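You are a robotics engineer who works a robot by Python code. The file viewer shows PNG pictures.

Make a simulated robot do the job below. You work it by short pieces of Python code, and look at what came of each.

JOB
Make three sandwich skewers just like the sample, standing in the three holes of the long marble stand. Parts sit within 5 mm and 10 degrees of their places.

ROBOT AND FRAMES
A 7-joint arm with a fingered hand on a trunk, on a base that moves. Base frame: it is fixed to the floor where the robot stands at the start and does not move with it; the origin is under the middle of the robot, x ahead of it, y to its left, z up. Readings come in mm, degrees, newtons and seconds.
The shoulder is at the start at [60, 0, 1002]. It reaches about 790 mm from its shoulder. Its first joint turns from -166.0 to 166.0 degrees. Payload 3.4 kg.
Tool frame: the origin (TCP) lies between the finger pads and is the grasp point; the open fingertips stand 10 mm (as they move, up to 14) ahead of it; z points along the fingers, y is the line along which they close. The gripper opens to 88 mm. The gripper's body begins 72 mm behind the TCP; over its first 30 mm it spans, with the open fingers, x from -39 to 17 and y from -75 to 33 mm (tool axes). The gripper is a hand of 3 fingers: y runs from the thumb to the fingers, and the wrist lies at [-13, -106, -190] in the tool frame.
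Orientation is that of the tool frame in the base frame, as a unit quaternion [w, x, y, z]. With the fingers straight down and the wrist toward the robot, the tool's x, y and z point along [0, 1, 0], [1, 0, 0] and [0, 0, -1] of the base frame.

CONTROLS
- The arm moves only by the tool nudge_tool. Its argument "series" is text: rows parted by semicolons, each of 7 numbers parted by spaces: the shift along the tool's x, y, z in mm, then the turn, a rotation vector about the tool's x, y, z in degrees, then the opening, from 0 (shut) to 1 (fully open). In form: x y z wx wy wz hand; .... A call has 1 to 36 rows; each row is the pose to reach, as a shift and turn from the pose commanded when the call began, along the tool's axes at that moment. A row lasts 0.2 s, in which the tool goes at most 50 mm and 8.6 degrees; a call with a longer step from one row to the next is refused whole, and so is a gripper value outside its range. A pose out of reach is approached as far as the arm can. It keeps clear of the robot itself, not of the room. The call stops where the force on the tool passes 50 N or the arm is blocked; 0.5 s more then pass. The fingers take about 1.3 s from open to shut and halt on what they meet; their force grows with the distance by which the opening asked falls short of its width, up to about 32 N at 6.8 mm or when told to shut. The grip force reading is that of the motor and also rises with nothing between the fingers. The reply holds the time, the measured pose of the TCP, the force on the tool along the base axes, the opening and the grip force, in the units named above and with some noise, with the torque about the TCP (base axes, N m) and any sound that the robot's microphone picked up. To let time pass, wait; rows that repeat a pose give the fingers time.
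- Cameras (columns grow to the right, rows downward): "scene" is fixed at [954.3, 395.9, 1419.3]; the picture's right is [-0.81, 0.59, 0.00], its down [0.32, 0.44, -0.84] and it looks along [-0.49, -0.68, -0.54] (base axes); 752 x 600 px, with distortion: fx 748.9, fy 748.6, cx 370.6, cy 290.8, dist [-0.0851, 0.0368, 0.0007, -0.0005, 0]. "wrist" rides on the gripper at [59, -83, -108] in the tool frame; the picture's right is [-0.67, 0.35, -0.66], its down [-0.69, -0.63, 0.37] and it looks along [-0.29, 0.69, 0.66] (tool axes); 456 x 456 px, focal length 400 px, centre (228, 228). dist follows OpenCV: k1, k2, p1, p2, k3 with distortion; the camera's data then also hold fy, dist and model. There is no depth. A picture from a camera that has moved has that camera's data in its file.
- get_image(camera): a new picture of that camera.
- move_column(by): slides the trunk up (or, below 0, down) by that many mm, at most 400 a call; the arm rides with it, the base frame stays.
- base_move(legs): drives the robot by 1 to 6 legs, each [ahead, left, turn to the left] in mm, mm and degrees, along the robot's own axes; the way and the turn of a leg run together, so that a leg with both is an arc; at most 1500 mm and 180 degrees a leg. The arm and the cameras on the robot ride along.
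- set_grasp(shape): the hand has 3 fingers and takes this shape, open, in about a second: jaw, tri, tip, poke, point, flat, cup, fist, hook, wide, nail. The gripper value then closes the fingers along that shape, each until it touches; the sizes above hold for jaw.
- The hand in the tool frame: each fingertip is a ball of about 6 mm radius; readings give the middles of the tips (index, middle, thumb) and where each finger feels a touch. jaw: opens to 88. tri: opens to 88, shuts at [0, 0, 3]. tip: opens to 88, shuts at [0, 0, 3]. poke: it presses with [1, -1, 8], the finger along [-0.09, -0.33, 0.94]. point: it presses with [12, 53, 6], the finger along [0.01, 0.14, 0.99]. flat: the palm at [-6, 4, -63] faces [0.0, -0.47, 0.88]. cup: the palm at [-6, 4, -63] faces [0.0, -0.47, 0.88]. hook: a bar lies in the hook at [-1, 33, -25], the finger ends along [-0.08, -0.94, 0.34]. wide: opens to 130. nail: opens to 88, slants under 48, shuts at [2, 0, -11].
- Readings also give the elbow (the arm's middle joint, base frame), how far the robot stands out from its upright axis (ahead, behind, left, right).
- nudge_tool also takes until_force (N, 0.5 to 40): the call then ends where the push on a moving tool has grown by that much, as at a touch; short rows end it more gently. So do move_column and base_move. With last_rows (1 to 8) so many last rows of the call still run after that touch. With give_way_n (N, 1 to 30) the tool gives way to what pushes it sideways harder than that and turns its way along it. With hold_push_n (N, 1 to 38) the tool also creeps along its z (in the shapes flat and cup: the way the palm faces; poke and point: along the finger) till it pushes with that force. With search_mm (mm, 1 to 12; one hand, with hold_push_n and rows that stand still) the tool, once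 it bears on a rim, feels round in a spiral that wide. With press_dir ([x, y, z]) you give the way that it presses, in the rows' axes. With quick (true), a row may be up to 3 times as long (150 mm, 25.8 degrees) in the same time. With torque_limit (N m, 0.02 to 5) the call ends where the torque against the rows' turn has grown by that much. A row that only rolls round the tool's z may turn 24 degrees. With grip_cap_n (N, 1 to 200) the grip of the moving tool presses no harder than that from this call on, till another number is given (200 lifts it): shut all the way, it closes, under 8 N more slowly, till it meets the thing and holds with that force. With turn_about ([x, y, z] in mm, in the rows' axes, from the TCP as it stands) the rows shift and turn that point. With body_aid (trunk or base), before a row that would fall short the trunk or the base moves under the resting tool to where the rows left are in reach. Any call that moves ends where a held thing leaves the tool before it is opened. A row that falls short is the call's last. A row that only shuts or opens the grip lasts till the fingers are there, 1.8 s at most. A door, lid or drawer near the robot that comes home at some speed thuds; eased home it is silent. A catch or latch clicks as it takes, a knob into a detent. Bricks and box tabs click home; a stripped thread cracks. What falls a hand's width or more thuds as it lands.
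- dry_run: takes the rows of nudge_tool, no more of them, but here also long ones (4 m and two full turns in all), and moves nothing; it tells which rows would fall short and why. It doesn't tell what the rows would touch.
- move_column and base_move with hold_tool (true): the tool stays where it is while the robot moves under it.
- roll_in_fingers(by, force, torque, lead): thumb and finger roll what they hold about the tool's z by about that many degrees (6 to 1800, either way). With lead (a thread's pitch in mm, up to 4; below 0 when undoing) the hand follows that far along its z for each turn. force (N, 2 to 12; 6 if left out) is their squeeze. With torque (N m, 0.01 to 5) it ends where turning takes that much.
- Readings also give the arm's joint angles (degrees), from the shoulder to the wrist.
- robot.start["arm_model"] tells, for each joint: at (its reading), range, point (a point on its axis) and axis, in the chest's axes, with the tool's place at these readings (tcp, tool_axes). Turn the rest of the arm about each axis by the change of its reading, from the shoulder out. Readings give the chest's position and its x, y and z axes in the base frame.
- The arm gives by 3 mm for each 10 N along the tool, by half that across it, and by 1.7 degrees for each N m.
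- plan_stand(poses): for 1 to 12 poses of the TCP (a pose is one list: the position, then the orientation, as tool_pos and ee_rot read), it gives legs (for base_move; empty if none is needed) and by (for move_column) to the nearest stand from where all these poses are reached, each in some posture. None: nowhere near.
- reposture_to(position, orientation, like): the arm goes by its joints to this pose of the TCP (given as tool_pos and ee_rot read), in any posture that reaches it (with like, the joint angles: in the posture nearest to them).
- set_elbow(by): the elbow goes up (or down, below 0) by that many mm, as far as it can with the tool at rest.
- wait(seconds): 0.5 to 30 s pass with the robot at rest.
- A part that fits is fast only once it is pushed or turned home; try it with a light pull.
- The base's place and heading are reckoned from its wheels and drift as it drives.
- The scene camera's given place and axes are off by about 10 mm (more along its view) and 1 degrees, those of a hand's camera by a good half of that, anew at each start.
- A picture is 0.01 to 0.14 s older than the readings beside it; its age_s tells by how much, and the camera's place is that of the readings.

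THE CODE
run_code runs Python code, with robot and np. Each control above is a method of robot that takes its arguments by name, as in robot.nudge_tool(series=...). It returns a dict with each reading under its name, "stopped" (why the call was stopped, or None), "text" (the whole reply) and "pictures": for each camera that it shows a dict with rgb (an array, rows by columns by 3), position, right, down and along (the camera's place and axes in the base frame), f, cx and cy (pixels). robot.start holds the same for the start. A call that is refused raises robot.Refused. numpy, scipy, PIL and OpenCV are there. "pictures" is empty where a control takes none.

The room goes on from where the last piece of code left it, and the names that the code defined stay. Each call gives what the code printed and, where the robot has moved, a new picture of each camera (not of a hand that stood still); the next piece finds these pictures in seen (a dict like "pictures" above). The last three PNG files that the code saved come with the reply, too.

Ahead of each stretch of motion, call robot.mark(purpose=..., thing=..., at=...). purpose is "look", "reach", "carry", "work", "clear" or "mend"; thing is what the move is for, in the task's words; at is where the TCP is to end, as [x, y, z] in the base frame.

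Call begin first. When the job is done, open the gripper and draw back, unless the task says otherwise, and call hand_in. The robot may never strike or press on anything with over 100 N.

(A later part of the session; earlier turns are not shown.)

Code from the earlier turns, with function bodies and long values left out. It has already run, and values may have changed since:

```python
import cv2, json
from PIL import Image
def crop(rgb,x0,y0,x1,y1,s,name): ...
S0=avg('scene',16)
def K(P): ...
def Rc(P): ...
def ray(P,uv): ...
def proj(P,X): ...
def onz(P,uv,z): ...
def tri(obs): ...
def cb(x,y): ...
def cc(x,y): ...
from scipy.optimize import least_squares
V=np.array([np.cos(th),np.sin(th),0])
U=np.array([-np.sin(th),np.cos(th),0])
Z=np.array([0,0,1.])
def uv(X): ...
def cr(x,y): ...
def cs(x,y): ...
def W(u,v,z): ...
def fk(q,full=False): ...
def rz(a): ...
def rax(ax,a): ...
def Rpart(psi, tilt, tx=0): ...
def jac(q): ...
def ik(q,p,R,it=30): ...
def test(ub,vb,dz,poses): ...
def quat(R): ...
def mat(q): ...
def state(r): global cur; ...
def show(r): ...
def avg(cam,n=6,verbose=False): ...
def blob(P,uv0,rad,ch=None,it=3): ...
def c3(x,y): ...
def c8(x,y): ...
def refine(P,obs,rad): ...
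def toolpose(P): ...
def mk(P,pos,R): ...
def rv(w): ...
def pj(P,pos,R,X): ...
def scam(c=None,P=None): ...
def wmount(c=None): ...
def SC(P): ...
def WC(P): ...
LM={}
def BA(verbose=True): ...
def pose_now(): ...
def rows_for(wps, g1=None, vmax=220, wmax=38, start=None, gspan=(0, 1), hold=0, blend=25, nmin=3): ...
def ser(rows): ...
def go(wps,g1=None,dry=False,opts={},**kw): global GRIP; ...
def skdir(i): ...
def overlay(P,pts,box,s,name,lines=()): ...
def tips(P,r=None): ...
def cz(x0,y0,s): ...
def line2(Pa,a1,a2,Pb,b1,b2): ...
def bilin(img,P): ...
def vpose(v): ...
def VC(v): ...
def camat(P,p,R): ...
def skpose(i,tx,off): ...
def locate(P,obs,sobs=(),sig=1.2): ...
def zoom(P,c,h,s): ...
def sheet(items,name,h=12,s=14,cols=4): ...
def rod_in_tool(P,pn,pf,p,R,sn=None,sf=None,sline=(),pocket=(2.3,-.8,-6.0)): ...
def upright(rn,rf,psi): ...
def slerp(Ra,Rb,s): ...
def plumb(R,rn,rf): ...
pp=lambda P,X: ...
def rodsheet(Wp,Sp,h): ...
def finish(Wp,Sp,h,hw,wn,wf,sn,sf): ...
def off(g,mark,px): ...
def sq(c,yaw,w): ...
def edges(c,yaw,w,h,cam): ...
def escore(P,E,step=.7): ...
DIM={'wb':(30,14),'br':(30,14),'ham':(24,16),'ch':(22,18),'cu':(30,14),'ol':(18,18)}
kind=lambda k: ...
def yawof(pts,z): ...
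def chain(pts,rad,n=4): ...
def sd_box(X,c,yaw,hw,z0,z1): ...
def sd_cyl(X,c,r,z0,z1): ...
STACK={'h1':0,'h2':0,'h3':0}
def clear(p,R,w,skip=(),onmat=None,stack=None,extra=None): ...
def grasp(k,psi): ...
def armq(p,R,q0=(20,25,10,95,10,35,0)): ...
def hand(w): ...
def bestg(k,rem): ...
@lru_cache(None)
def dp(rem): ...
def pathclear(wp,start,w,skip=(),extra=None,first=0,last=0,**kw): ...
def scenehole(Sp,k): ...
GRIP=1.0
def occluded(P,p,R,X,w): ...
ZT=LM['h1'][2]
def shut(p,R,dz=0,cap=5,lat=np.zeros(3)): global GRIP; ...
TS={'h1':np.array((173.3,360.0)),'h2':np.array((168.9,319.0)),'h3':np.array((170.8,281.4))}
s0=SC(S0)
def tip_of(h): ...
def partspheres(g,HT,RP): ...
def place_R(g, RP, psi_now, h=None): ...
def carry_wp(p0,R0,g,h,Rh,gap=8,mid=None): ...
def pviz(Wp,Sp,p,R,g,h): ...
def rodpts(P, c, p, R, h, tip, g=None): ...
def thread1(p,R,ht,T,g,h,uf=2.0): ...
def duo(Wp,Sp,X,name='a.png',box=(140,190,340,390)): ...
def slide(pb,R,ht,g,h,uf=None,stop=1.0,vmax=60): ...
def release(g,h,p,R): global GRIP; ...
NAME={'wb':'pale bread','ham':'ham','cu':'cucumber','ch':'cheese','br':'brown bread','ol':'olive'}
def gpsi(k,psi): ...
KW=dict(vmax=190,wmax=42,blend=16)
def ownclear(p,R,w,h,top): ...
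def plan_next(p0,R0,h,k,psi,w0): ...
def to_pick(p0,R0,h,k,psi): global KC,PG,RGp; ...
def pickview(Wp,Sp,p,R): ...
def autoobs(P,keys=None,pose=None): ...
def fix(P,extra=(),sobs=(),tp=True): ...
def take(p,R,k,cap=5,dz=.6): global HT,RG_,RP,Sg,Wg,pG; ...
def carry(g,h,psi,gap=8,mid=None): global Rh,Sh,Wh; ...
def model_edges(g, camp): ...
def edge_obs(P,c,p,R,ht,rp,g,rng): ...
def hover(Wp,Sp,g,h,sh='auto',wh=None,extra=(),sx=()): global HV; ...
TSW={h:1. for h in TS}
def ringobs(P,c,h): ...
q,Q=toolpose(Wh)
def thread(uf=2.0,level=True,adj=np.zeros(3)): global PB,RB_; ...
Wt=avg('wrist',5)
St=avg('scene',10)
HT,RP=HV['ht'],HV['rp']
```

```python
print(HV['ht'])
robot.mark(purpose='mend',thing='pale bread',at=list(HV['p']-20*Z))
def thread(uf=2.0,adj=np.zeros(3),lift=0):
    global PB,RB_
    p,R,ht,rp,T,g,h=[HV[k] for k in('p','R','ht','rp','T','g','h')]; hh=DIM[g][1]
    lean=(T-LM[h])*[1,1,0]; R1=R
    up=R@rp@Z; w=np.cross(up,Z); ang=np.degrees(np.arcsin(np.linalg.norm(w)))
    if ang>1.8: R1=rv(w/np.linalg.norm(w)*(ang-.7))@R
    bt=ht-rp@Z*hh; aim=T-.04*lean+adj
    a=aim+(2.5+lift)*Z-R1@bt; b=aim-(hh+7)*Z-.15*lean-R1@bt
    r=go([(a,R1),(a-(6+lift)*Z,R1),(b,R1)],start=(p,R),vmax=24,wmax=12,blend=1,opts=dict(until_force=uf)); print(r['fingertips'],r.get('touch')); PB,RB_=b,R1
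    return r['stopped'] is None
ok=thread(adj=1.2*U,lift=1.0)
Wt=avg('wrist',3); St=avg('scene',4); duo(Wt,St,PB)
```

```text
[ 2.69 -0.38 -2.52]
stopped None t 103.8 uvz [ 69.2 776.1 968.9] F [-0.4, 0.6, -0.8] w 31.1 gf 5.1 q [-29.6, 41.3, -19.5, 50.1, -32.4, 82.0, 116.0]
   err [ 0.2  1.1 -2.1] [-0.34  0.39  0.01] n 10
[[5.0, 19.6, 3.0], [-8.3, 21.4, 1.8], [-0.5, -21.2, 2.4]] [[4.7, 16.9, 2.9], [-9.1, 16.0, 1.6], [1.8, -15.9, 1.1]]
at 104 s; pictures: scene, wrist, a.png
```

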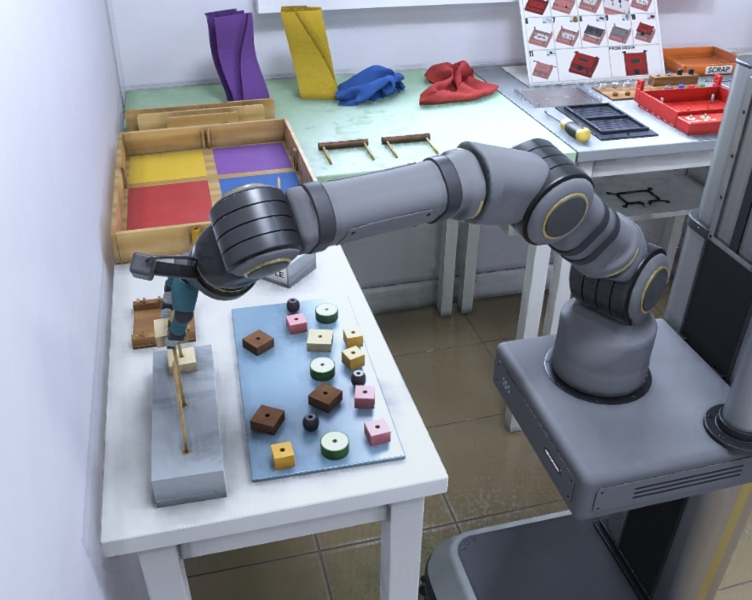

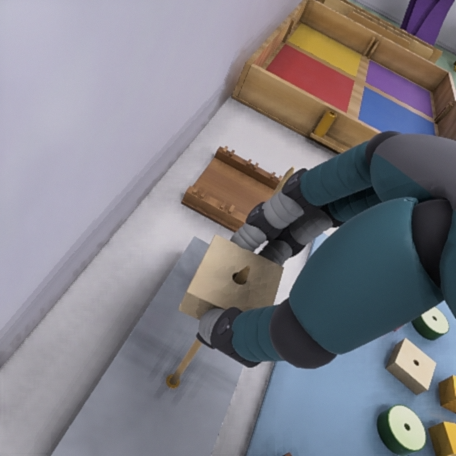

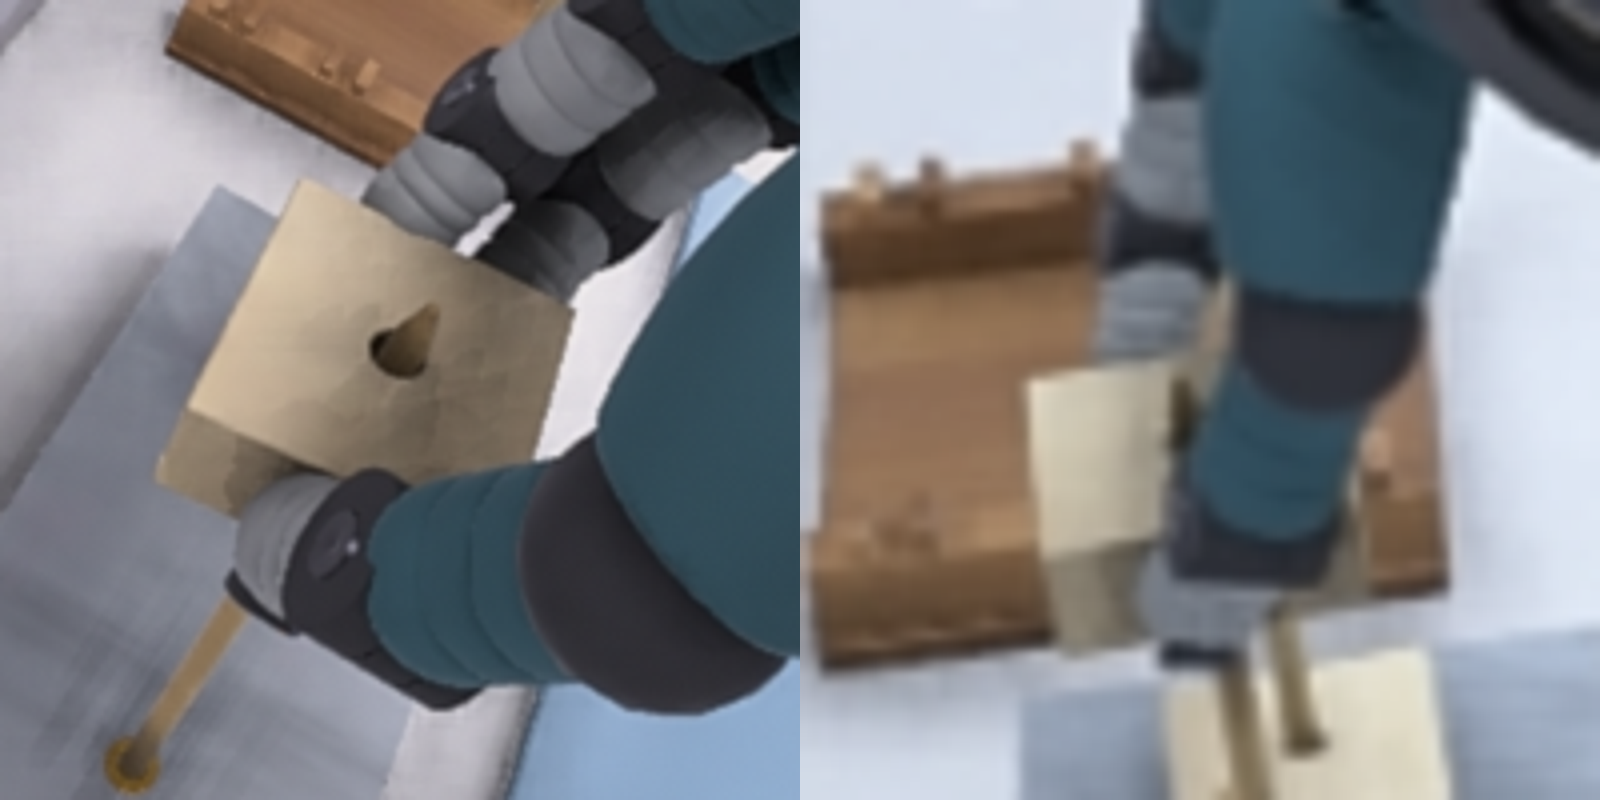

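```python
WANT={'wb':.3,'ham':17.3,'ch':51.3,'br':68.3}
def slide(stop=1.0,vmax=55,adj=np.zeros(3),uf=None):
    global PS,RS_
    ht,rp,g,h=[HV[k] for k in('ht','rp','g','h')]; hh=DIM[g][1]; R=RB_
    if g in WANT:
        yw=R@rp@V; e=(WANT[g]-np.degrees(np.arctan2(yw@U,yw@V))+45)%90-45; R=rz(e)@R
    bt=ht-rp@Z*hh; seat=LM[h]+STACK[h]*Z-R@bt+adj
    low=min((seat+R@np.array(t))[2]-7.2 for t in cur['fingertips'])-(LM[h][2]+STACK[h])
    if g in('wb','ham','ch'): seat=seat+Z*max(0,-low)
    seat=seat+stop*Z
    c=min(clear(seat+dz*Z,R,DIM[g][0]+9,skip=(h,'stand')) for dz in(0,15,30,45)); H=hand(DIM[g][0]); own=(sd_cyl(seat+H[:,:3]@R.T,LM[h],2.5,ZT,ZT+120)-H[:,3]).min(); print('clear',c,'own',round(own,1),'low',round(low,1))
    assert c[0]>4 and own>3
    m=seat.copy(); m[2]=max(PB[2]-30,(seat[2]+PB[2])/2)
    r=go([(m,R),(seat,R)],start=(PB,RB_),vmax=vmax,wmax=20,blend=5,opts=dict(until_force=uf) if uf else {}); print(r['fingertips'],r.get('touch')); PS,RS_=seat,R
robot.mark(purpose='carry',thing='pale bread',at=list(LM['h2']+14*Z))
slide(adj=.8*U)
Ws=avg('wrist',3); Ss=avg('scene',4); duo(Ws,Ss,PS+15*Z)
```

```text
clear (np.float64(14.2), 'h3') own 13.8 low -0.6
stopped None t 106.5 uvz [ 65.1 775.7 872.8] F [0.0, 1.7, -0.2] w 30.9 gf 5.2 q [-31.6, 45.4, -20.7, 61.9, -32.6, 73.1, 128.6]
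   err [-0.2 -0.3 -1.1] [-0.45  0.38 -0.24] n 11
[[5.0, 19.6, 3.0], [-8.3, 21.4, 1.8], [-0.5, -21.2, 2.4]] [[5.2, 16.1, 3.1], [-8.9, 14.9, 1.8], [0.3, -17.0, 1.8]]
at 107 s; pictures: scene, wrist, a.png
```

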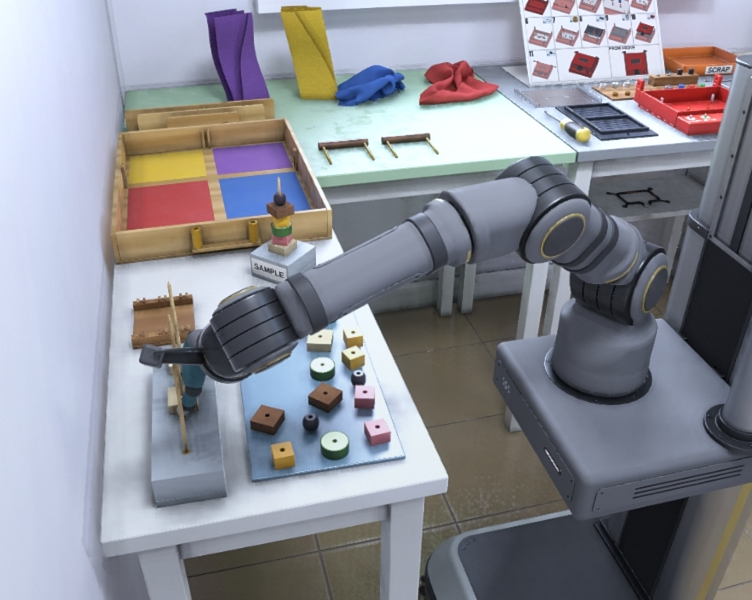

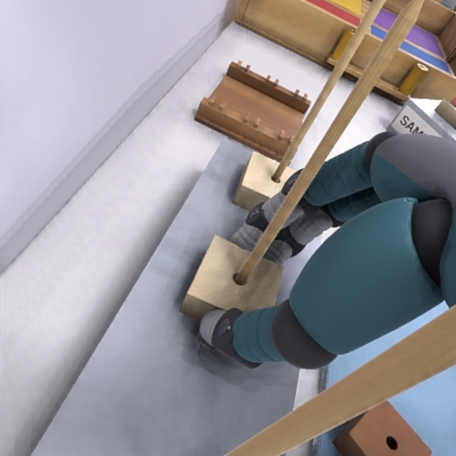

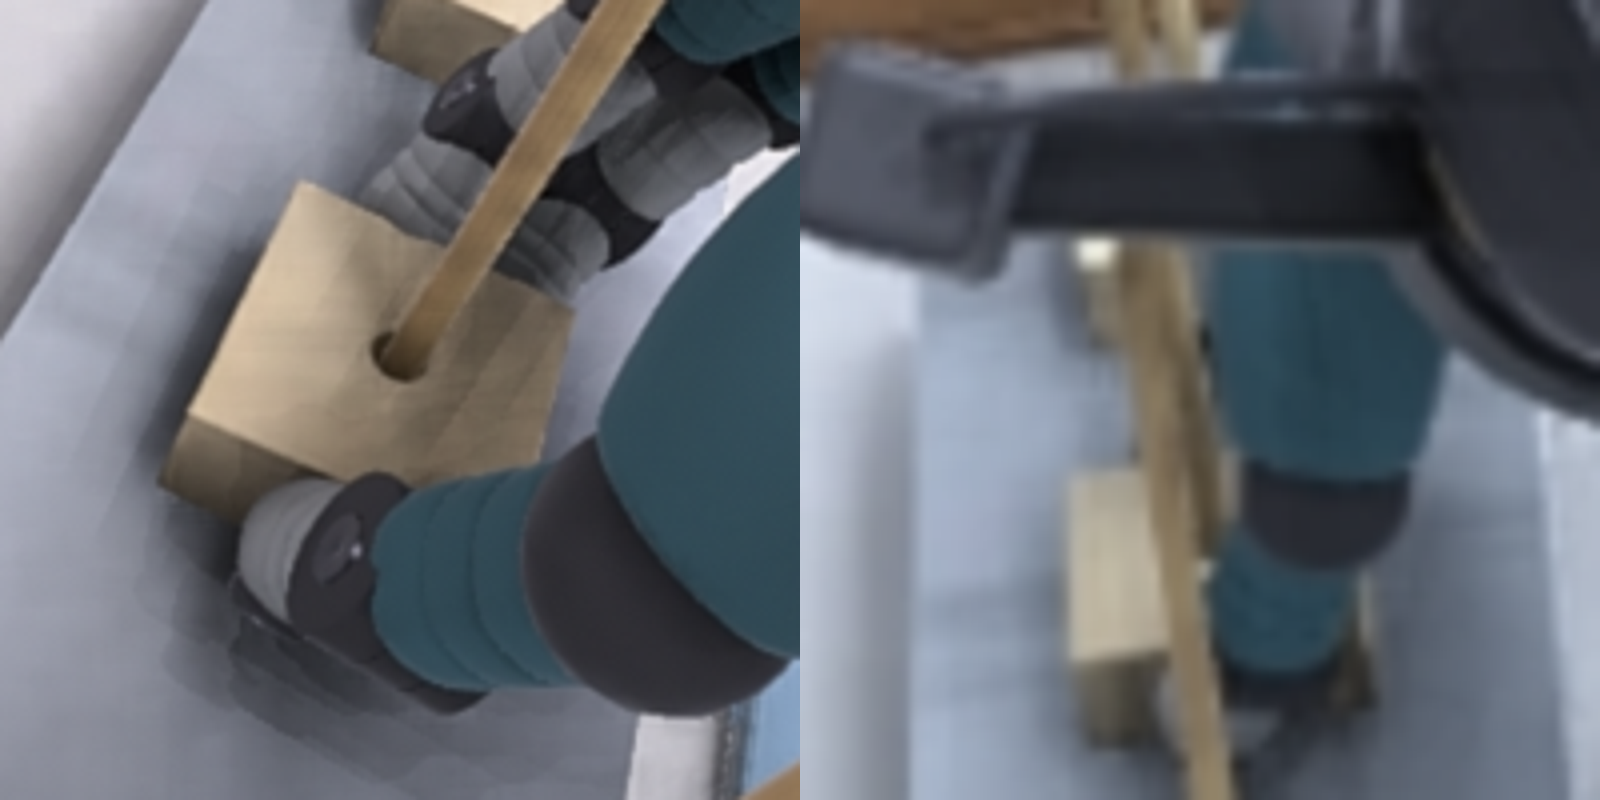

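```python
release('wb','h2',PS,RS_)
to_pick(PS,RS_,'h2','wb2',-107)
Wk=avg('wrist',4); Sk=avg('scene',10); pk_,Rk=fix(Wk); print('off',uv(pk_-PG)); pickview(Wk,Sk,pk_,Rk)
```

```text
stopped None t 107.8 uvz [ 63.3 775.  872.5] F [-0.3, 0.8, 0.9] w 40.2 gf 0.0 q [-31.7, 45.3, -20.7, 61.9, -32.6, 73.1, 128.6]
[[5.9, 25.9, 3.1], [-8.4, 26.4, 3.5], [0.0, -27.2, 1.5]] None
plan ((np.float64(0.681002292411172), 'stand'), (18, 28, 0, 0, 0.35), 9)
stopped None t 110.3 uvz [-60.  597.4 856. ] F [-0.1, -0.1, 0.0] w 40.5 gf 0.0 q [-37.0, 8.9, -29.2, 116.2, -42.1, 64.3, 144.0]
   err [-1.8 -0.5  1.6] [-0.16  0.1   0.05] n 10
elbow [  33.  280. 1176.] chest [143.4, -55.5, 921.5]
fix ['br3', 'wb2', 'ham3'] [0.88 1.4  0.57] maxres 1.6
off [-1.33  1.15 18.18]
at 110 s; pictures: scene, wrist, a.png
```

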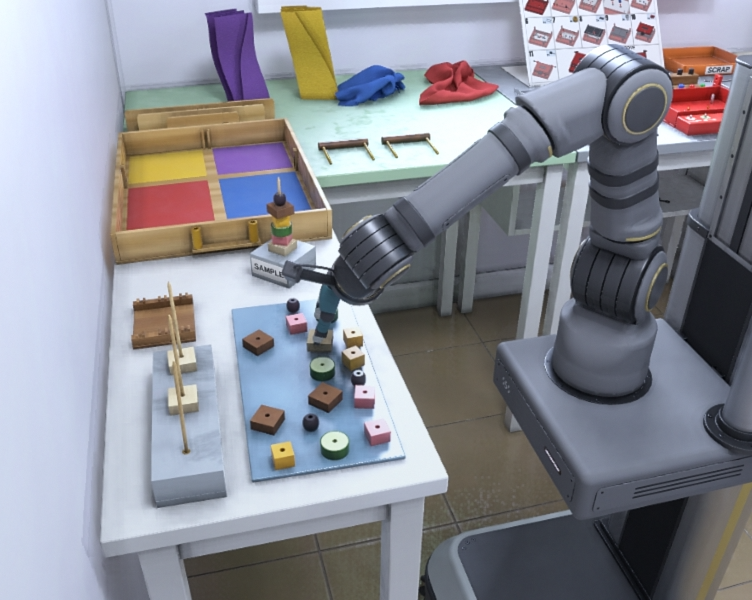

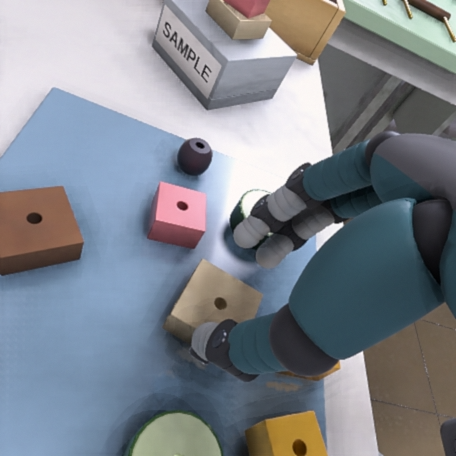

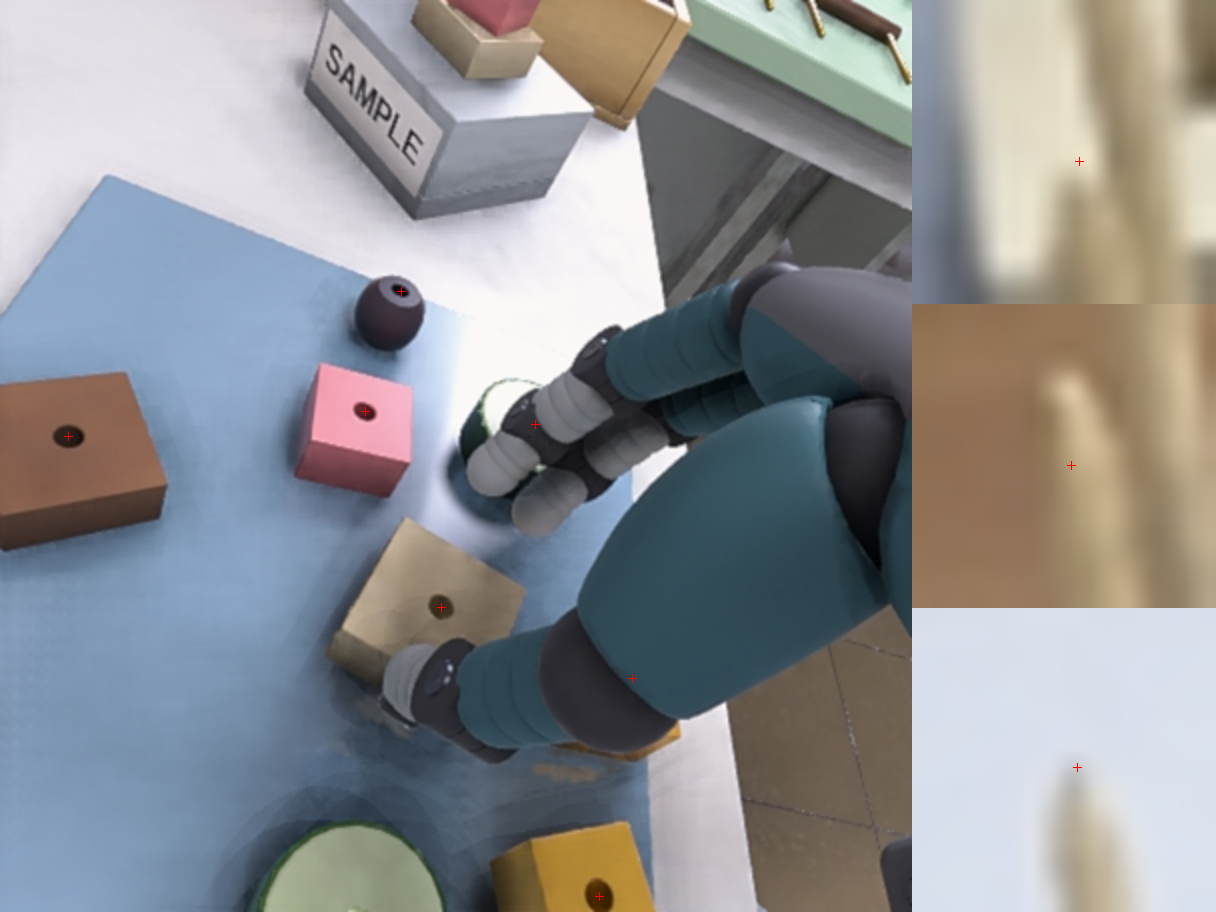

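```python
TS['h2']=np.array((168.45,314.3)); print(uv(tip_of('h2')-LM['h2']),uv(tip_of('h3')-LM['h3']))
take(pk_,Rk,'wb2',dz=1.0)
```

```text
[ -5.85   0.67 119.3 ] [  1.06   0.57 119.31]
stopped None t 112.8 uvz [-57.  595.7 840.3] F [-0.1, -0.1, 3.9] w 27.7 gf 5.3 q [-37.1, 10.8, -28.9, 117.7, -42.2, 62.0, 146.3]
[[4.8, 18.8, 4.1], [-8.8, 19.7, 2.0], [-0.5, -21.7, 3.3]] [[5.5, 15.3, 3.2], [-11.5, 16.3, 6.8], [0.2, -17.2, 3.5]]
fix ['br3', 'ch2', 'ham3'] [0.98 1.17 0.33] maxres 1.9
off [ 1.63 -0.6   1.15] part moved [2.3  0.24 0.  ] HT [ 3.54 -0.88  0.93]
at 113 s; pictures: scene, wrist, a.png
```

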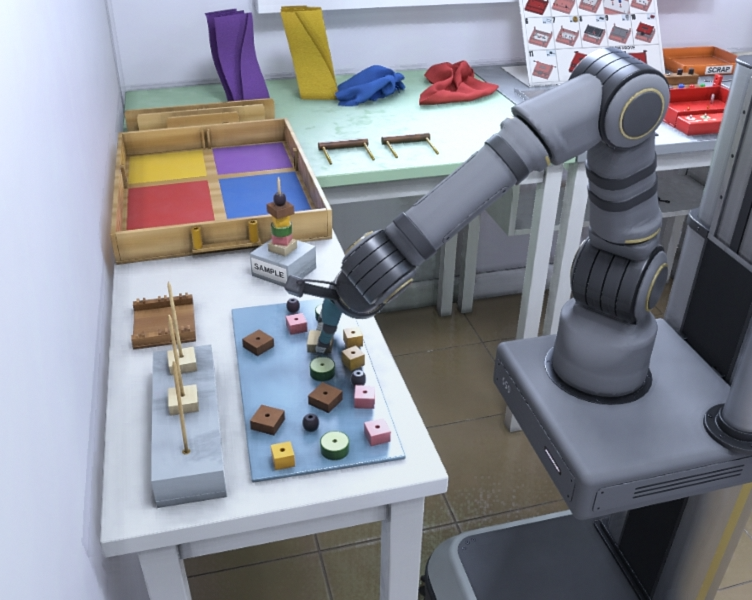

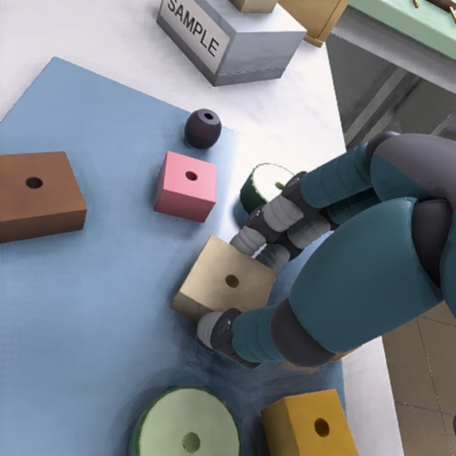

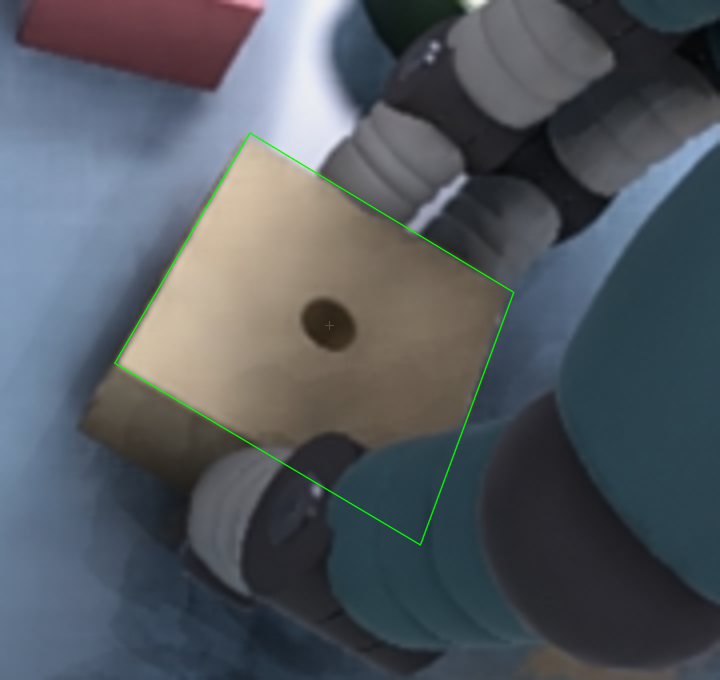

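```python
def hover(Wp,Sp,g,h,sh='auto',wh=None,extra=(),sx=()):
    p,R=toolpose(Wp); p=(p+np.array(cur['tool_pos']))/2; a,B=wmount(); sp,sR=scam(); c=camat(Wp,p,R); sc=SC(Sp); hs=list(TS)
    T0={x:tip_of(x) for x in TS}; L={x:rodpts(Wp,c,p,R,x,T0[x],g) for x in TS}
    lm=[(LM[k],v[0],.45) for k,v in autoobs(Wp,pose=(p,R)).items()]+list(extra)
    for k in hs:
        if STACK[k]==0 and not occluded(c,p,R,LM[k],cur['width']):
            o=ringobs(Wp,c,k)
            if o is not None: lm.append((LM[k],o,.5))
    wh=blob(Wp,pj(Wp,a,B,HT)[0],12 if g!='ol' else 9,it=6) if wh is None else np.array(wh)
    if isinstance(sh,str): sh=None if occluded(sc,p,R,p+R@HT,cur['width']+2) else blob(Sp,pp(s0,p+R@HT),3.8,it=6)
    tc=cur.get('touch') or [None]*3
    def un(x): return p+x[:3],rv(x[3:6])@R,HT+x[6:9],rv(x[18:21])@RP
    x=np.zeros(21); EW=ES=[]
    for rng in(None,4,2.5,1.5):
        q,Q,t,rp=un(x)
        if rng: EW=edge_obs(Wp,camat(Wp,q,Q),q,Q,t,rp,g,rng); ES=edge_obs(Sp,sc,q,Q,t,rp,g,min(rng,2.5))
        def res(x):
            q,Q,t,rp=un(x); o=[x[:3]/1.1,x[3:6]/.15,x[6:9]/1.2,x[18:21]/2.5,(pj(Wp,a,B,t)[0]-wh)/.35]
            if g in WANT and tc[0] and tc[2]:
                n=max([rp@U,rp@V],key=lambda v:abs(v[1])); n=n*np.sign(n[1]); o.append([((t-(np.array(tc[0])+tc[2])/2)@n-.3)/.6])
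            if sh is not None: o.append((pj(S0,sp,sR,q+Q@t)[0]-sh)/.25)
            for X,px,s in sx: o.append((pj(S0,sp,sR,q+Q@(t+rp@np.array(X,float)))[0]-px)/s)
            for X,px,s in lm: o.append((pj(Wp,q+Q@a,Q@B,X)[0]-px)/s)
            if EW: o.append(((pj(Wp,a,B,t+np.array([e[0] for e in EW])@rp.T)-[e[1] for e in EW])*[e[2] for e in EW]).sum(1)/.7)
            if ES: o.append(((pj(S0,sp,sR,q+(t+np.array([e[0] for e in ES])@rp.T)@Q.T)-[e[1] for e in ES])*[e[2] for e in ES]).sum(1)/.8)
            for i,k in enumerate(hs):
                T=T0[k]+x[9+3*i:12+3*i]; o+=[(pj(S0,sp,sR,T)[0]-TS[k])/np.array([.25,.4])/TSW[k],[x[11+3*i]/.3]]; pts,tp=L[k]
                e=pj(Wp,q+Q@a,Q@B,np.array([LM[k]+(T-LM[k])*[.13,.13,0],T]))
                if len(pts):
                    d=(e[1]-e[0])/np.linalg.norm(e[1]-e[0]); o.append(((pts-e[0])@np.array([-d[1],d[0]]))/(.35*np.sqrt(len(pts))))
                if tp is not None: o.append((e[1]-tp)/.9)
            return np.concatenate(o)
        s=least_squares(res,x,loss='cauchy' if rng else 'soft_l1',f_scale=1.5); x=s.x
    q,Q,ht,rp=un(x); i=hs.index(h); T=T0[h]+x[9+3*i:12+3*i]; up=Q@rp@Z; bot=q+Q@ht-up*DIM[g][1]
    Cv=np.linalg.inv(s.jac.T@s.jac); J=np.zeros((3,21)); J[:,:3]=np.eye(3); J[:,6:9]=Q; J[:,9+3*i:12+3*i]=-np.eye(3); M=np.array([U,V,Z]); sd=np.sqrt(np.diag(M@J@Cv@J.T@M.T))
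    yw=Q@rp@V
    print('rods',{k:(len(v[0]),v[1] is not None) for k,v in L.items()},'lm',len(lm),'edges',len(EW),len(ES),'scene hole',sh is not None,'n>2sig',int((np.abs(s.fun)>2).sum()),'dpose',uv(x[:3]),'dHT',x[6:9],'dR',x[18:21])
    print('bottom hole - tip',uv(bot-T),'sd',sd,'lean',uv(T-LM[h])[:2],'dtip',uv(T-T0[h]),'tilt',np.degrees(uv(up)[:2]),'yaw',(np.degrees(np.arctan2(yw@U,yw@V))%90).round(1))
    c=camat(Wp,q,Q); Tt=q+Q@ht; w,hh=DIM[g]
    def wire(cam):
        if g in('cu','ol'): return [np.array([Tt+Q@rp@((U*np.cos(t)+V*np.sin(t))*rr-z*Z) for t in np.linspace(0,6.284,30)]) for rr,z in([(w/2,0)] if g=='cu' else [(4.5,0)])]
        return [np.array([Tt+Q@rp@e[0],Tt+Q@rp@e[1]]) for e in edges(np.zeros(3),0,w,hh,(Q@rp).T@(cam['position']-Tt))]
    pts=[Tt]+[T0[k]+x[9+3*j:12+3*j] for j,k in enumerate(hs)]
    im=overlay(c,pts+[l[0] for l in lm],(0,0,456,456),2,None,wire(c))
    for z in [z for k in hs for z in L[k][0]]+[e[1] for e in EW]: cv2.circle(im,tuple(int(round(v*2+.5)) for v in z),1,(0,0,255),-1)
    u_=pp(s0,Tt); x0,y0=int(u_[0])-30,int(u_[1])-30; im2=overlay(sc,pts,(x0,y0,x0+60,y0+76),12,None,wire(sc))
    for e in ES: cv2.circle(im2,tuple(int(round(v)) for v in (e[1]-[x0-.5,y0-.5])*12-.5),2,(0,0,255),-1)
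    Image.fromarray(np.hstack([im,im2])).save('a.png')
    global HV; HV=dict(p=q,R=Q,ht=ht,rp=rp,T=T,g=g,h=h,sd=sd,e=bot-T,up=up)
carry('wb','h1',0,gap=7)
hover(Wh,Sh,'wb','h1')
```

```text
[(11.8, 'ch3'), (15.9, 'ch3'), (32.5, 'ch3'), (43.1, 'cu2'), (54.9, 'cu2'), (68.3, 'cu2'), (82.2, 'cu2'), (96.5, 'cu2'), (85.2, 'h3'), (76.0, 'h3'), (71.9, 'h3'), (56.3, 'h2'), (34.0, 'h2'), (27.5, 'h1'), (11.6, 'h1'), (7.3, 'h1'), (6.9, 'h1')]
stopped None t 116.9 uvz [135.3 774.6 999.7] F [0.6, -0.8, 0.8] w 28.0 gf 3.5 q [-23.4, 27.7, -26.4, 64.8, 31.8, 52.3, 0.3]
   err [-0.3  0.1 -2.6] [-0.01 -0.3  -0.32] n 18
[[3.3, 19.8, 3.4], [-9.1, 18.5, 3.0], [-0.5, -21.7, 3.3]] [[4.7, 14.8, 3.0], [-9.2, 15.2, 2.9], [-0.4, -17.2, 3.0]] chest [143.6, -55.5, 921.5]
ring h1 [-0.8 -0.8] 0.42
rods {'h1': (16, False), 'h2': (14, True), 'h3': (0, False)} lm 1 edges 34 36 scene hole True n>2sig 0 dpose [-0.76 -0.66  1.88] dHT [-0.72  0.78  1.41] dR [-0.56  0.02  0.7 ]
bottom hole - tip [-2.33  0.35  5.26] sd [0.42 0.31 0.42] lean [ 0.31 -3.34] dtip [ 0.58 -0.01  0.11] tilt [-0.17 -0.54] yaw 89.2
at 117 s; pictures: scene, wrist, a.png
```

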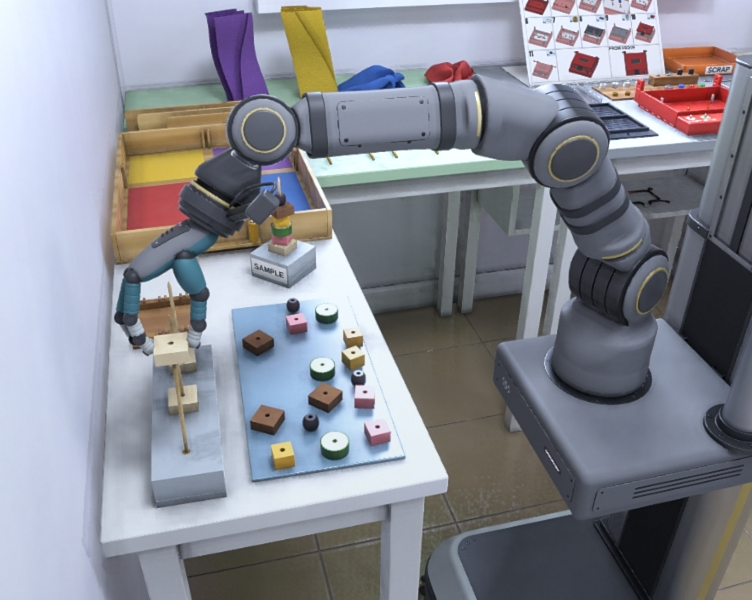

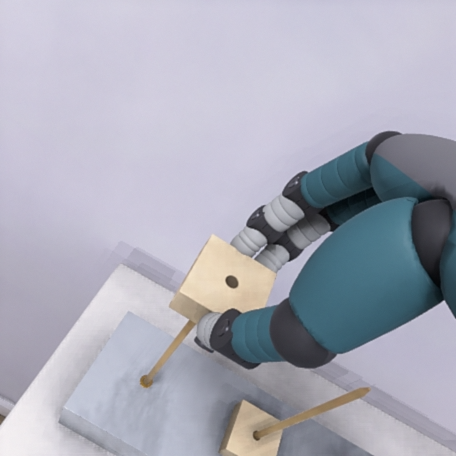

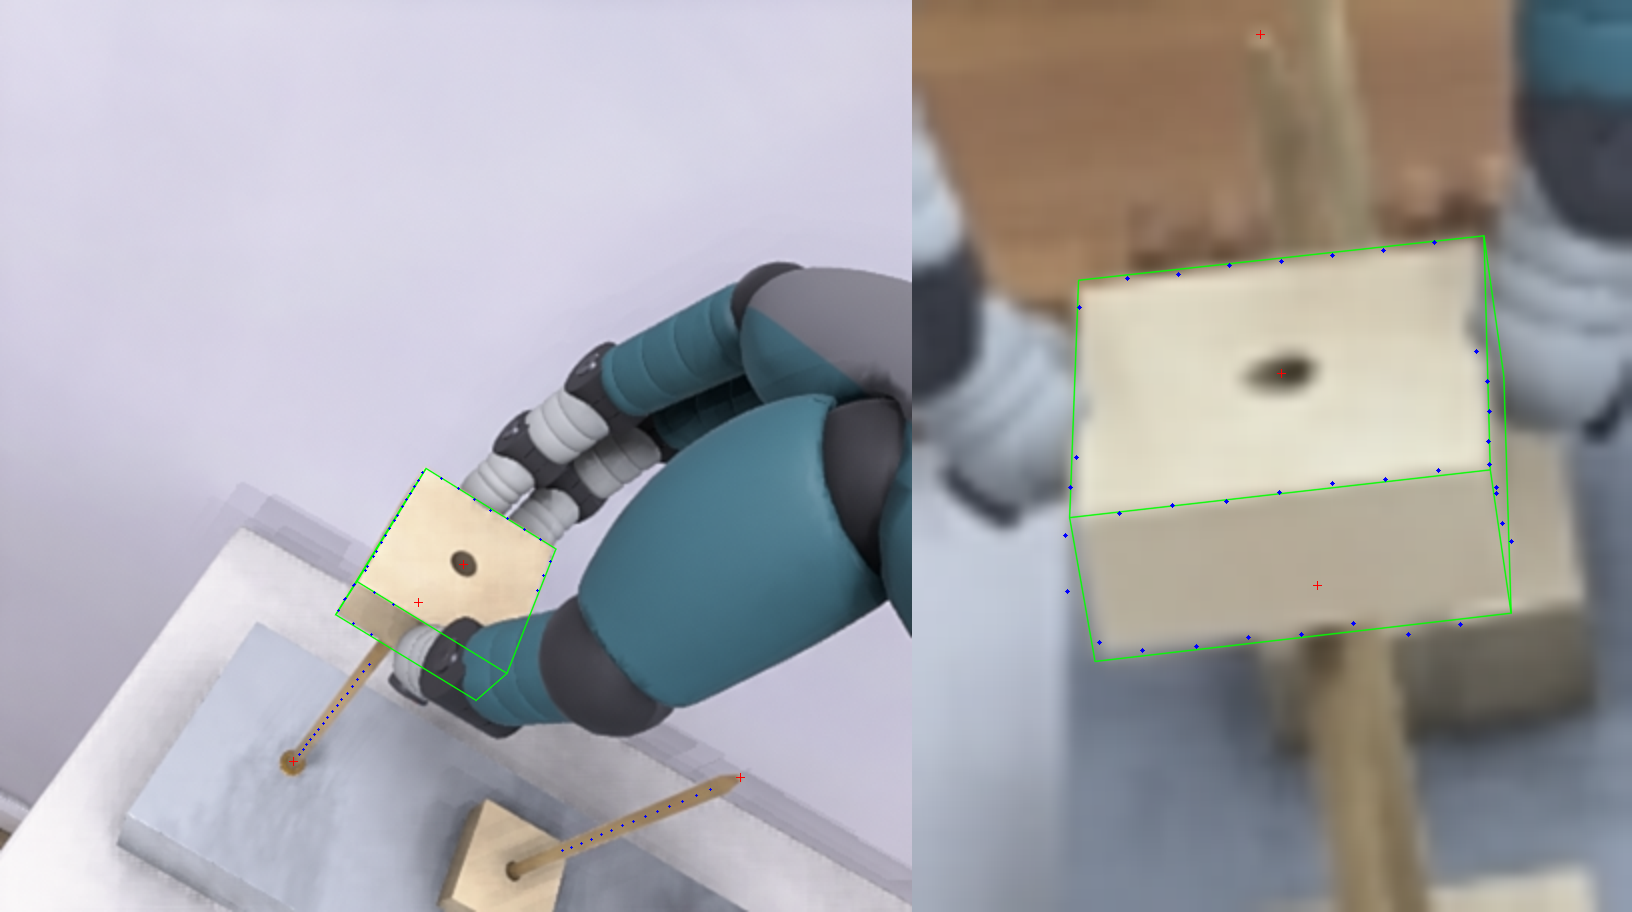

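```python
ok=thread()
Wt=avg('wrist',3); St=avg('scene',4); duo(Wt,St,PB)
```

```text
stopped None t 119.2 uvz [136.6 775.  974.3] F [0.2, -0.4, 0.3] w 28.4 gf 2.9 q [-23.6, 27.3, -25.3, 70.0, 32.6, 47.7, -1.8]
   err [ 0.   0.4 -1.7] [-0.05 -0.   -0.2 ] n 9
[[3.3, 19.8, 3.4], [-9.5, 19.6, 3.0], [-0.5, -21.7, 3.3]] [[3.5, 14.9, 3.3], [-9.7, 14.8, 3.7], [-0.6, -16.6, 3.0]]
at 119 s; pictures: scene, wrist, a.png
```

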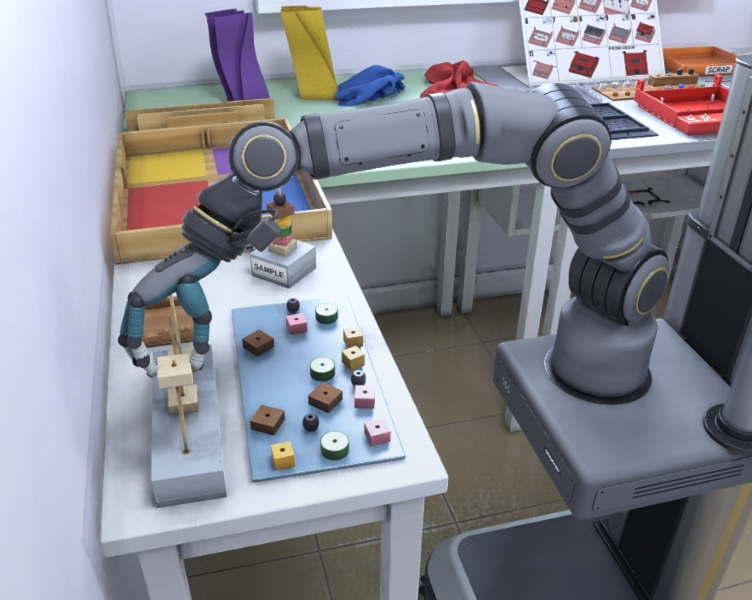

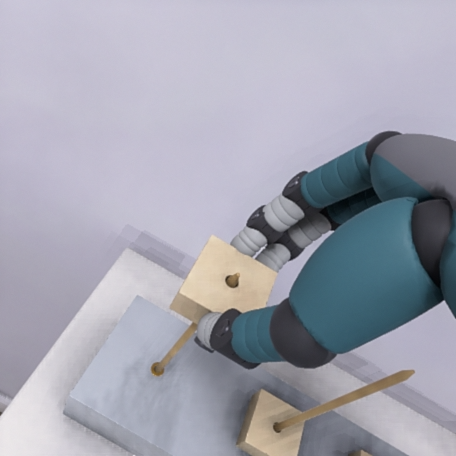

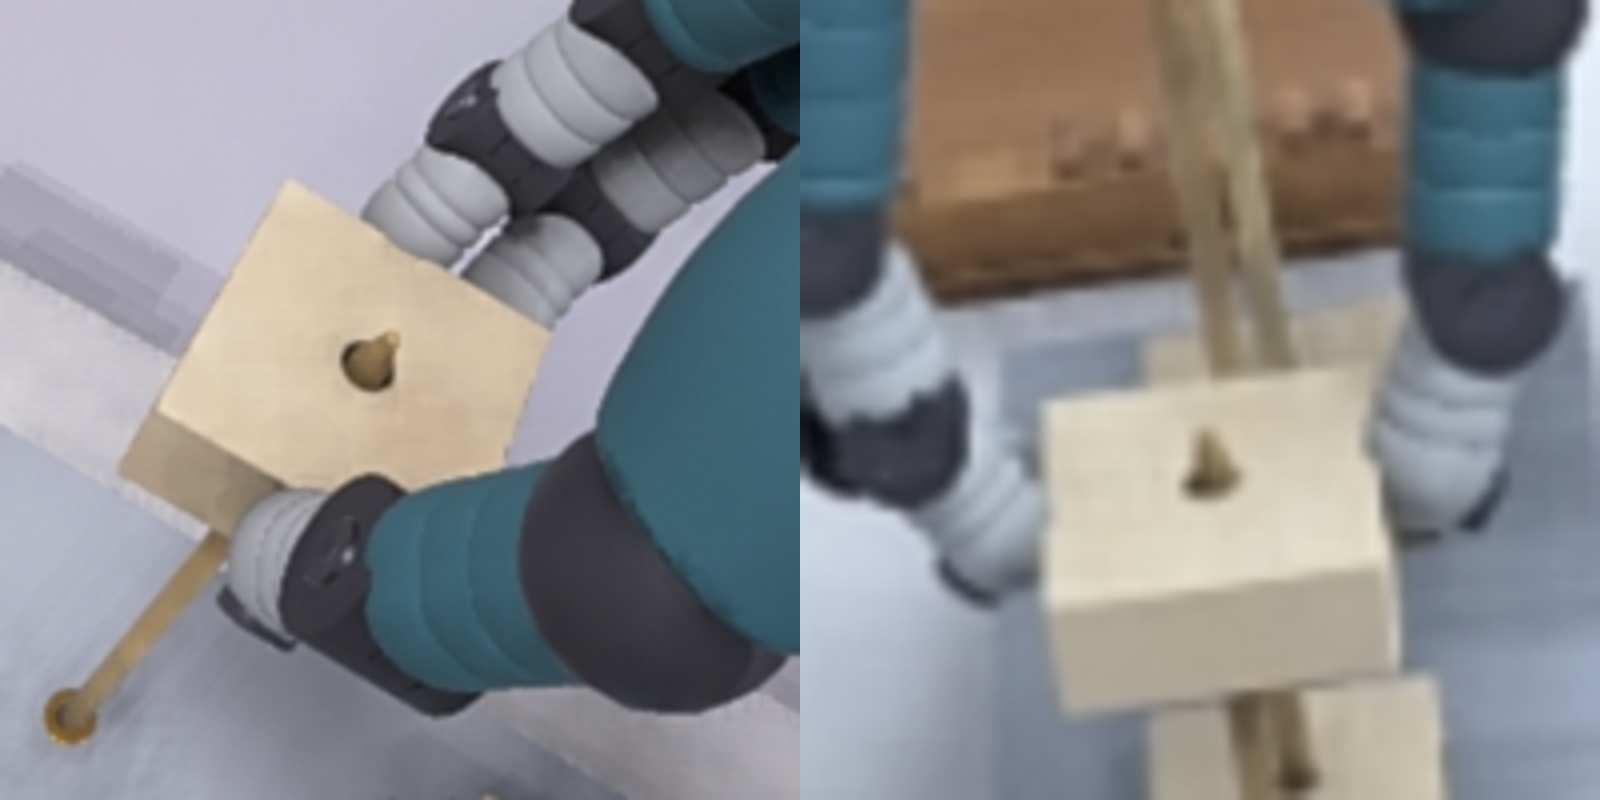

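```python
slide(uf=None)
for ps_ in(17,-73):
    p,R=grasp('ham1',ps_)
    for h in('h1','h2','h3'):
        q=p-LM['ham1']+LM[h]+30*Z
        print(ps_,h,min(clear(q+dz*Z,R,33,skip=(h,'stand')) for dz in(0,10,20,40)),armq(q+110*Z,R))
for k in('ham1','ham2','ham3'):
    for ps_ in(-90,0): print(k,round(gpsi(k,ps_)),[clear(*grasp(k,gpsi(k,ps_)),w,skip=(k,)) for w in(30,33)])
```

```text
clear (np.float64(14.2), 'h2') own 13.6 low 2.1
stopped None t 122.0 uvz [136.3 776.6 876.7] F [-0.7, 0.9, 0.1] w 28.4 gf 3.8 q [-21.5, 31.1, -21.3, 81.8, 42.0, 34.5, -14.5]
   err [ 0.5  0.3 -0.3] [ 0.09  0.38 -0.17] n 12
[[4.9, 19.3, 3.7], [-9.5, 19.6, 3.0], [0.7, -21.6, 2.6]] [[4.9, 13.5, 4.1], [-8.8, 15.1, 3.3], [0.4, -17.5, 2.6]]
17 h1 (np.float64(-0.2), 'h2') (array([ 8., 36., 22., 51., 11., 60., -6.]), np.float64(0.0))
17 h2 (np.float64(-0.2), 'h3') (array([ 17.,  37.,  22.,  50.,  15.,  64., -15.]), np.float64(0.0))
17 h3 (np.float64(40.4), 'h2') (array([ 24.,  41.,  22.,  43.,  18.,  71., -22.]), np.float64(0.1))
-73 h1 (np.float64(16.8), 'h2') (array([-30.,  44., -14.,  37., -29.,  85., 100.]), np.float64(0.2))
-73 h2 (np.float64(16.8), 'h3') (array([-25.,  33., -15.,  55., -29.,  74.,  97.]), np.float64(0.0))
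-73 h3 (np.float64(26.0), 'h2') (array([-18.,  28., -17.,  62., -27.,  67.,  91.]), np.float64(0.1))
ham1 -84 [(np.float64(6.0), 'ham2'), (np.float64(5.1), 'ham2')]
ham1 6 [(np.float64(3.4), 'cu1'), (np.float64(2.7), 'cu1')]
ham2 -104 [(np.float64(-6.2), 'ol2'), (np.float64(-7.2), 'ol2')]
ham2 -14 [(np.float64(-2.0), 'br2'), (np.float64(-2.5), 'br2')]
ham3 -84 [(np.float64(-2.8), 'ol3'), (np.float64(-3.4), 'ol3')]
ham3 6 [(np.float64(2.0), 'cu3'), (np.float64(1.0), 'cu3')]
at 122 s; pictures: scene, wrist
```

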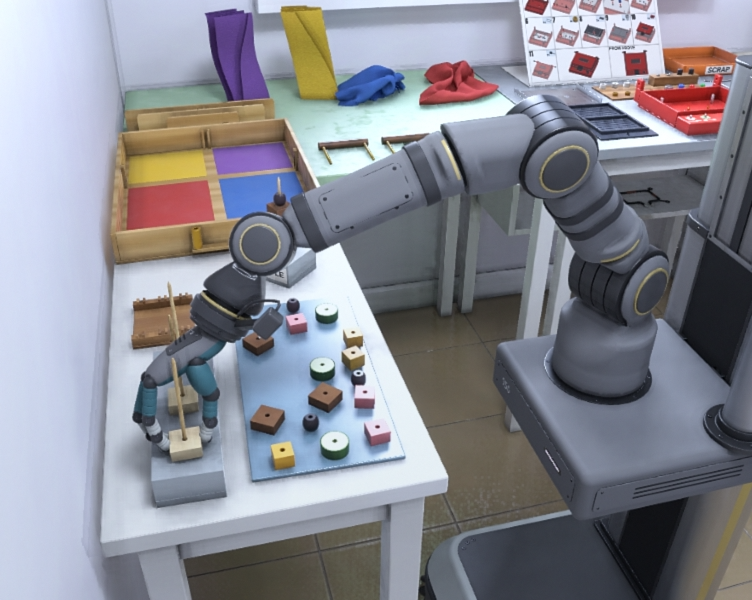

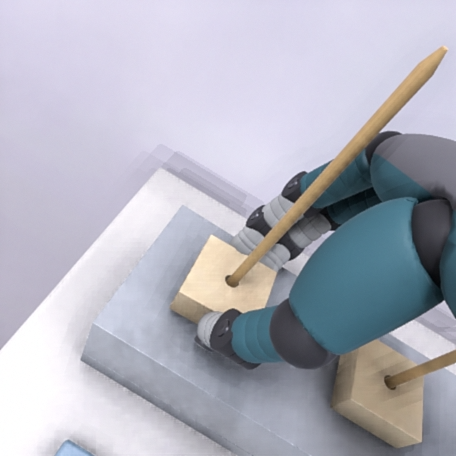

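```python
def plan_next(p0,R0,h,k,psi,w0,mg=9):
    pg,Rg=grasp(k,gpsi(k,psi)); w=DIM[kind(k)][0]+mg; hv=pg+(DIM[kind(k)][1]+3)*Z
    xh=R0[:,0]*[1,1,0]; xh/=np.linalg.norm(xh); best=None; oth={x:s for x,s in STACK.items() if x!=h}
    cg=clear(pg,Rg,w,skip=(k,))[0]
    for up,out,bk in[(18,28,0),(35,28,0),(55,24,0),(45,12,0),(70,14,0),(80,20,0),(110,10,0),(130,4,0),(25,6,0)]:
        if p0[2]+up>ZT+150 and up>25: continue
        E=p0+up*Z-out*xh
        for mz in(0,35,70):
            for mv in(0,-35):
              for f in(.2,.4,.6):
                M=(E+hv)/2+mv*V; M[2]=max(E[2],hv[2]+30)+mz
                if mz==0: M[2]=max((E[2]*2+hv[2])/3+8,hv[2]+35)
                wp=[(E,R0),(M,slerp(R0,Rg,f)),(hv+22*Z,slerp(R0,Rg,.97)),(hv,Rg)]
                rows=rows_for(wp,start=(p0,R0),**KW); A=np.vstack([np.zeros(6),rows[:,:6]]); cs_=[]
                L=np.linalg.norm(np.diff(A[:,:3],axis=0),axis=1).sum()
                if best and len(rows)+L/60>best[0]: continue
                for i in range(len(rows)):
                    for x in((A[i]+A[i+1])/2,A[i+1]):
                        p,R=p0+R0@x[:3],R0@rv(x[3:]); d=np.linalg.norm(x[:3]); de=np.linalg.norm(p-hv); ww=max(w0,w) if de>40 else w
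                        c,nm=clear(p,R,ww,stack=oth,skip=('stand',) if d<25 else (k,) if de<15 else ())
                        need=min(18,7+d/12,min(6,cg)+de/4)+(15 if nm=='sample' and de>30 else 0)
                        c2=ownclear(p,R,ww if d>40 else w0,h,STACK[h]) if d<30 else clear(p,R,ww,onmat=(),stack={h:STACK[h]},skip=('stand','sample','wall'))[0]
                        cs_+=[(c-need,nm),(c2-min(11,4+d/12),h)]
                    if best and len(rows)+L/60+max(0,-min(cs_)[0])*3>best[0]: break
                m=min(cs_); cost=len(rows)+L/60+max(0,-m[0])*3
                if not best or cost<best[0]: best=(cost,wp,m,(up,out,mz,mv,f),len(rows))
    print('plan',best[2:],'grasp clearance',cg); return best[1],pg,Rg,best[2][0]
def to_pick(p0,R0,h,k,psi,mg=9):
    global PG,RGp,KC,Wk,Sk,pk_,Rk
    wp,PG,RGp,m=plan_next(p0,R0,h,k,psi,GRIP*88,mg); KC=k
    assert m>-2
    t=robot.dry_run(series=ser(rows_for(wp,start=(p0,R0),**KW)))['text']; assert 'every row is in reach' in t,t
    robot.mark(purpose='reach',thing=NAME[kind(k)],at=list(PG))
    w=(DIM[kind(k)][0]+mg)/88
    if abs(w-GRIP)*88<3.2: w=GRIP
    r=go(wp,w,start=(p0,R0),gspan=(.6,.65),hold=1,**KW); print('elbow',uv(r['elbow']).round(0),'chest',r['chest position'])
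    Wk=avg('wrist',4); Sk=avg('scene',10); pk_,Rk=fix(Wk); print('off',uv(pk_-PG)); pickview(Wk,Sk,pk_,Rk)
release('wb','h1',PS,RS_)
to_pick(PS,RS_,'h1','ham1',-84,mg=8)
```

```text
stopped None t 123.1 uvz [136.4 776.5 876.8] F [-0.2, 0.8, 0.3] w 40.1 gf 0.0 q [-21.5, 31.1, -21.3, 81.8, 42.0, 34.6, -14.5]
[[5.5, 26.2, 3.7], [-9.0, 25.5, 2.5], [-0.2, -27.3, 2.3]] None
plan ((np.float64(0.8000000000000007), 'h1'), (110, 10, 70, 0, 0.4), 16) grasp clearance 5.4
stopped None t 126.7 uvz [127.3 565.3 859.1] F [-0.4, 0.0, 0.3] w 33.2 gf 0.0 q [-62.8, 8.3, -24.9, 116.1, -40.2, 69.7, 148.9]
   err [-1.3 -0.8 -0. ] [-0.1   0.22 -0.04] n 17
elbow [  58.  256. 1178.] chest [143.4, -55.2, 921.1]
fix ['br3', 'cu3', 'cu1', 'cu2', 'ham1', 'br2', 'br1'] [0.43 0.5  0.34] maxres 0.6
off [-0.85 -0.96 19.35]
at 127 s; pictures: scene, wrist, a.png
```

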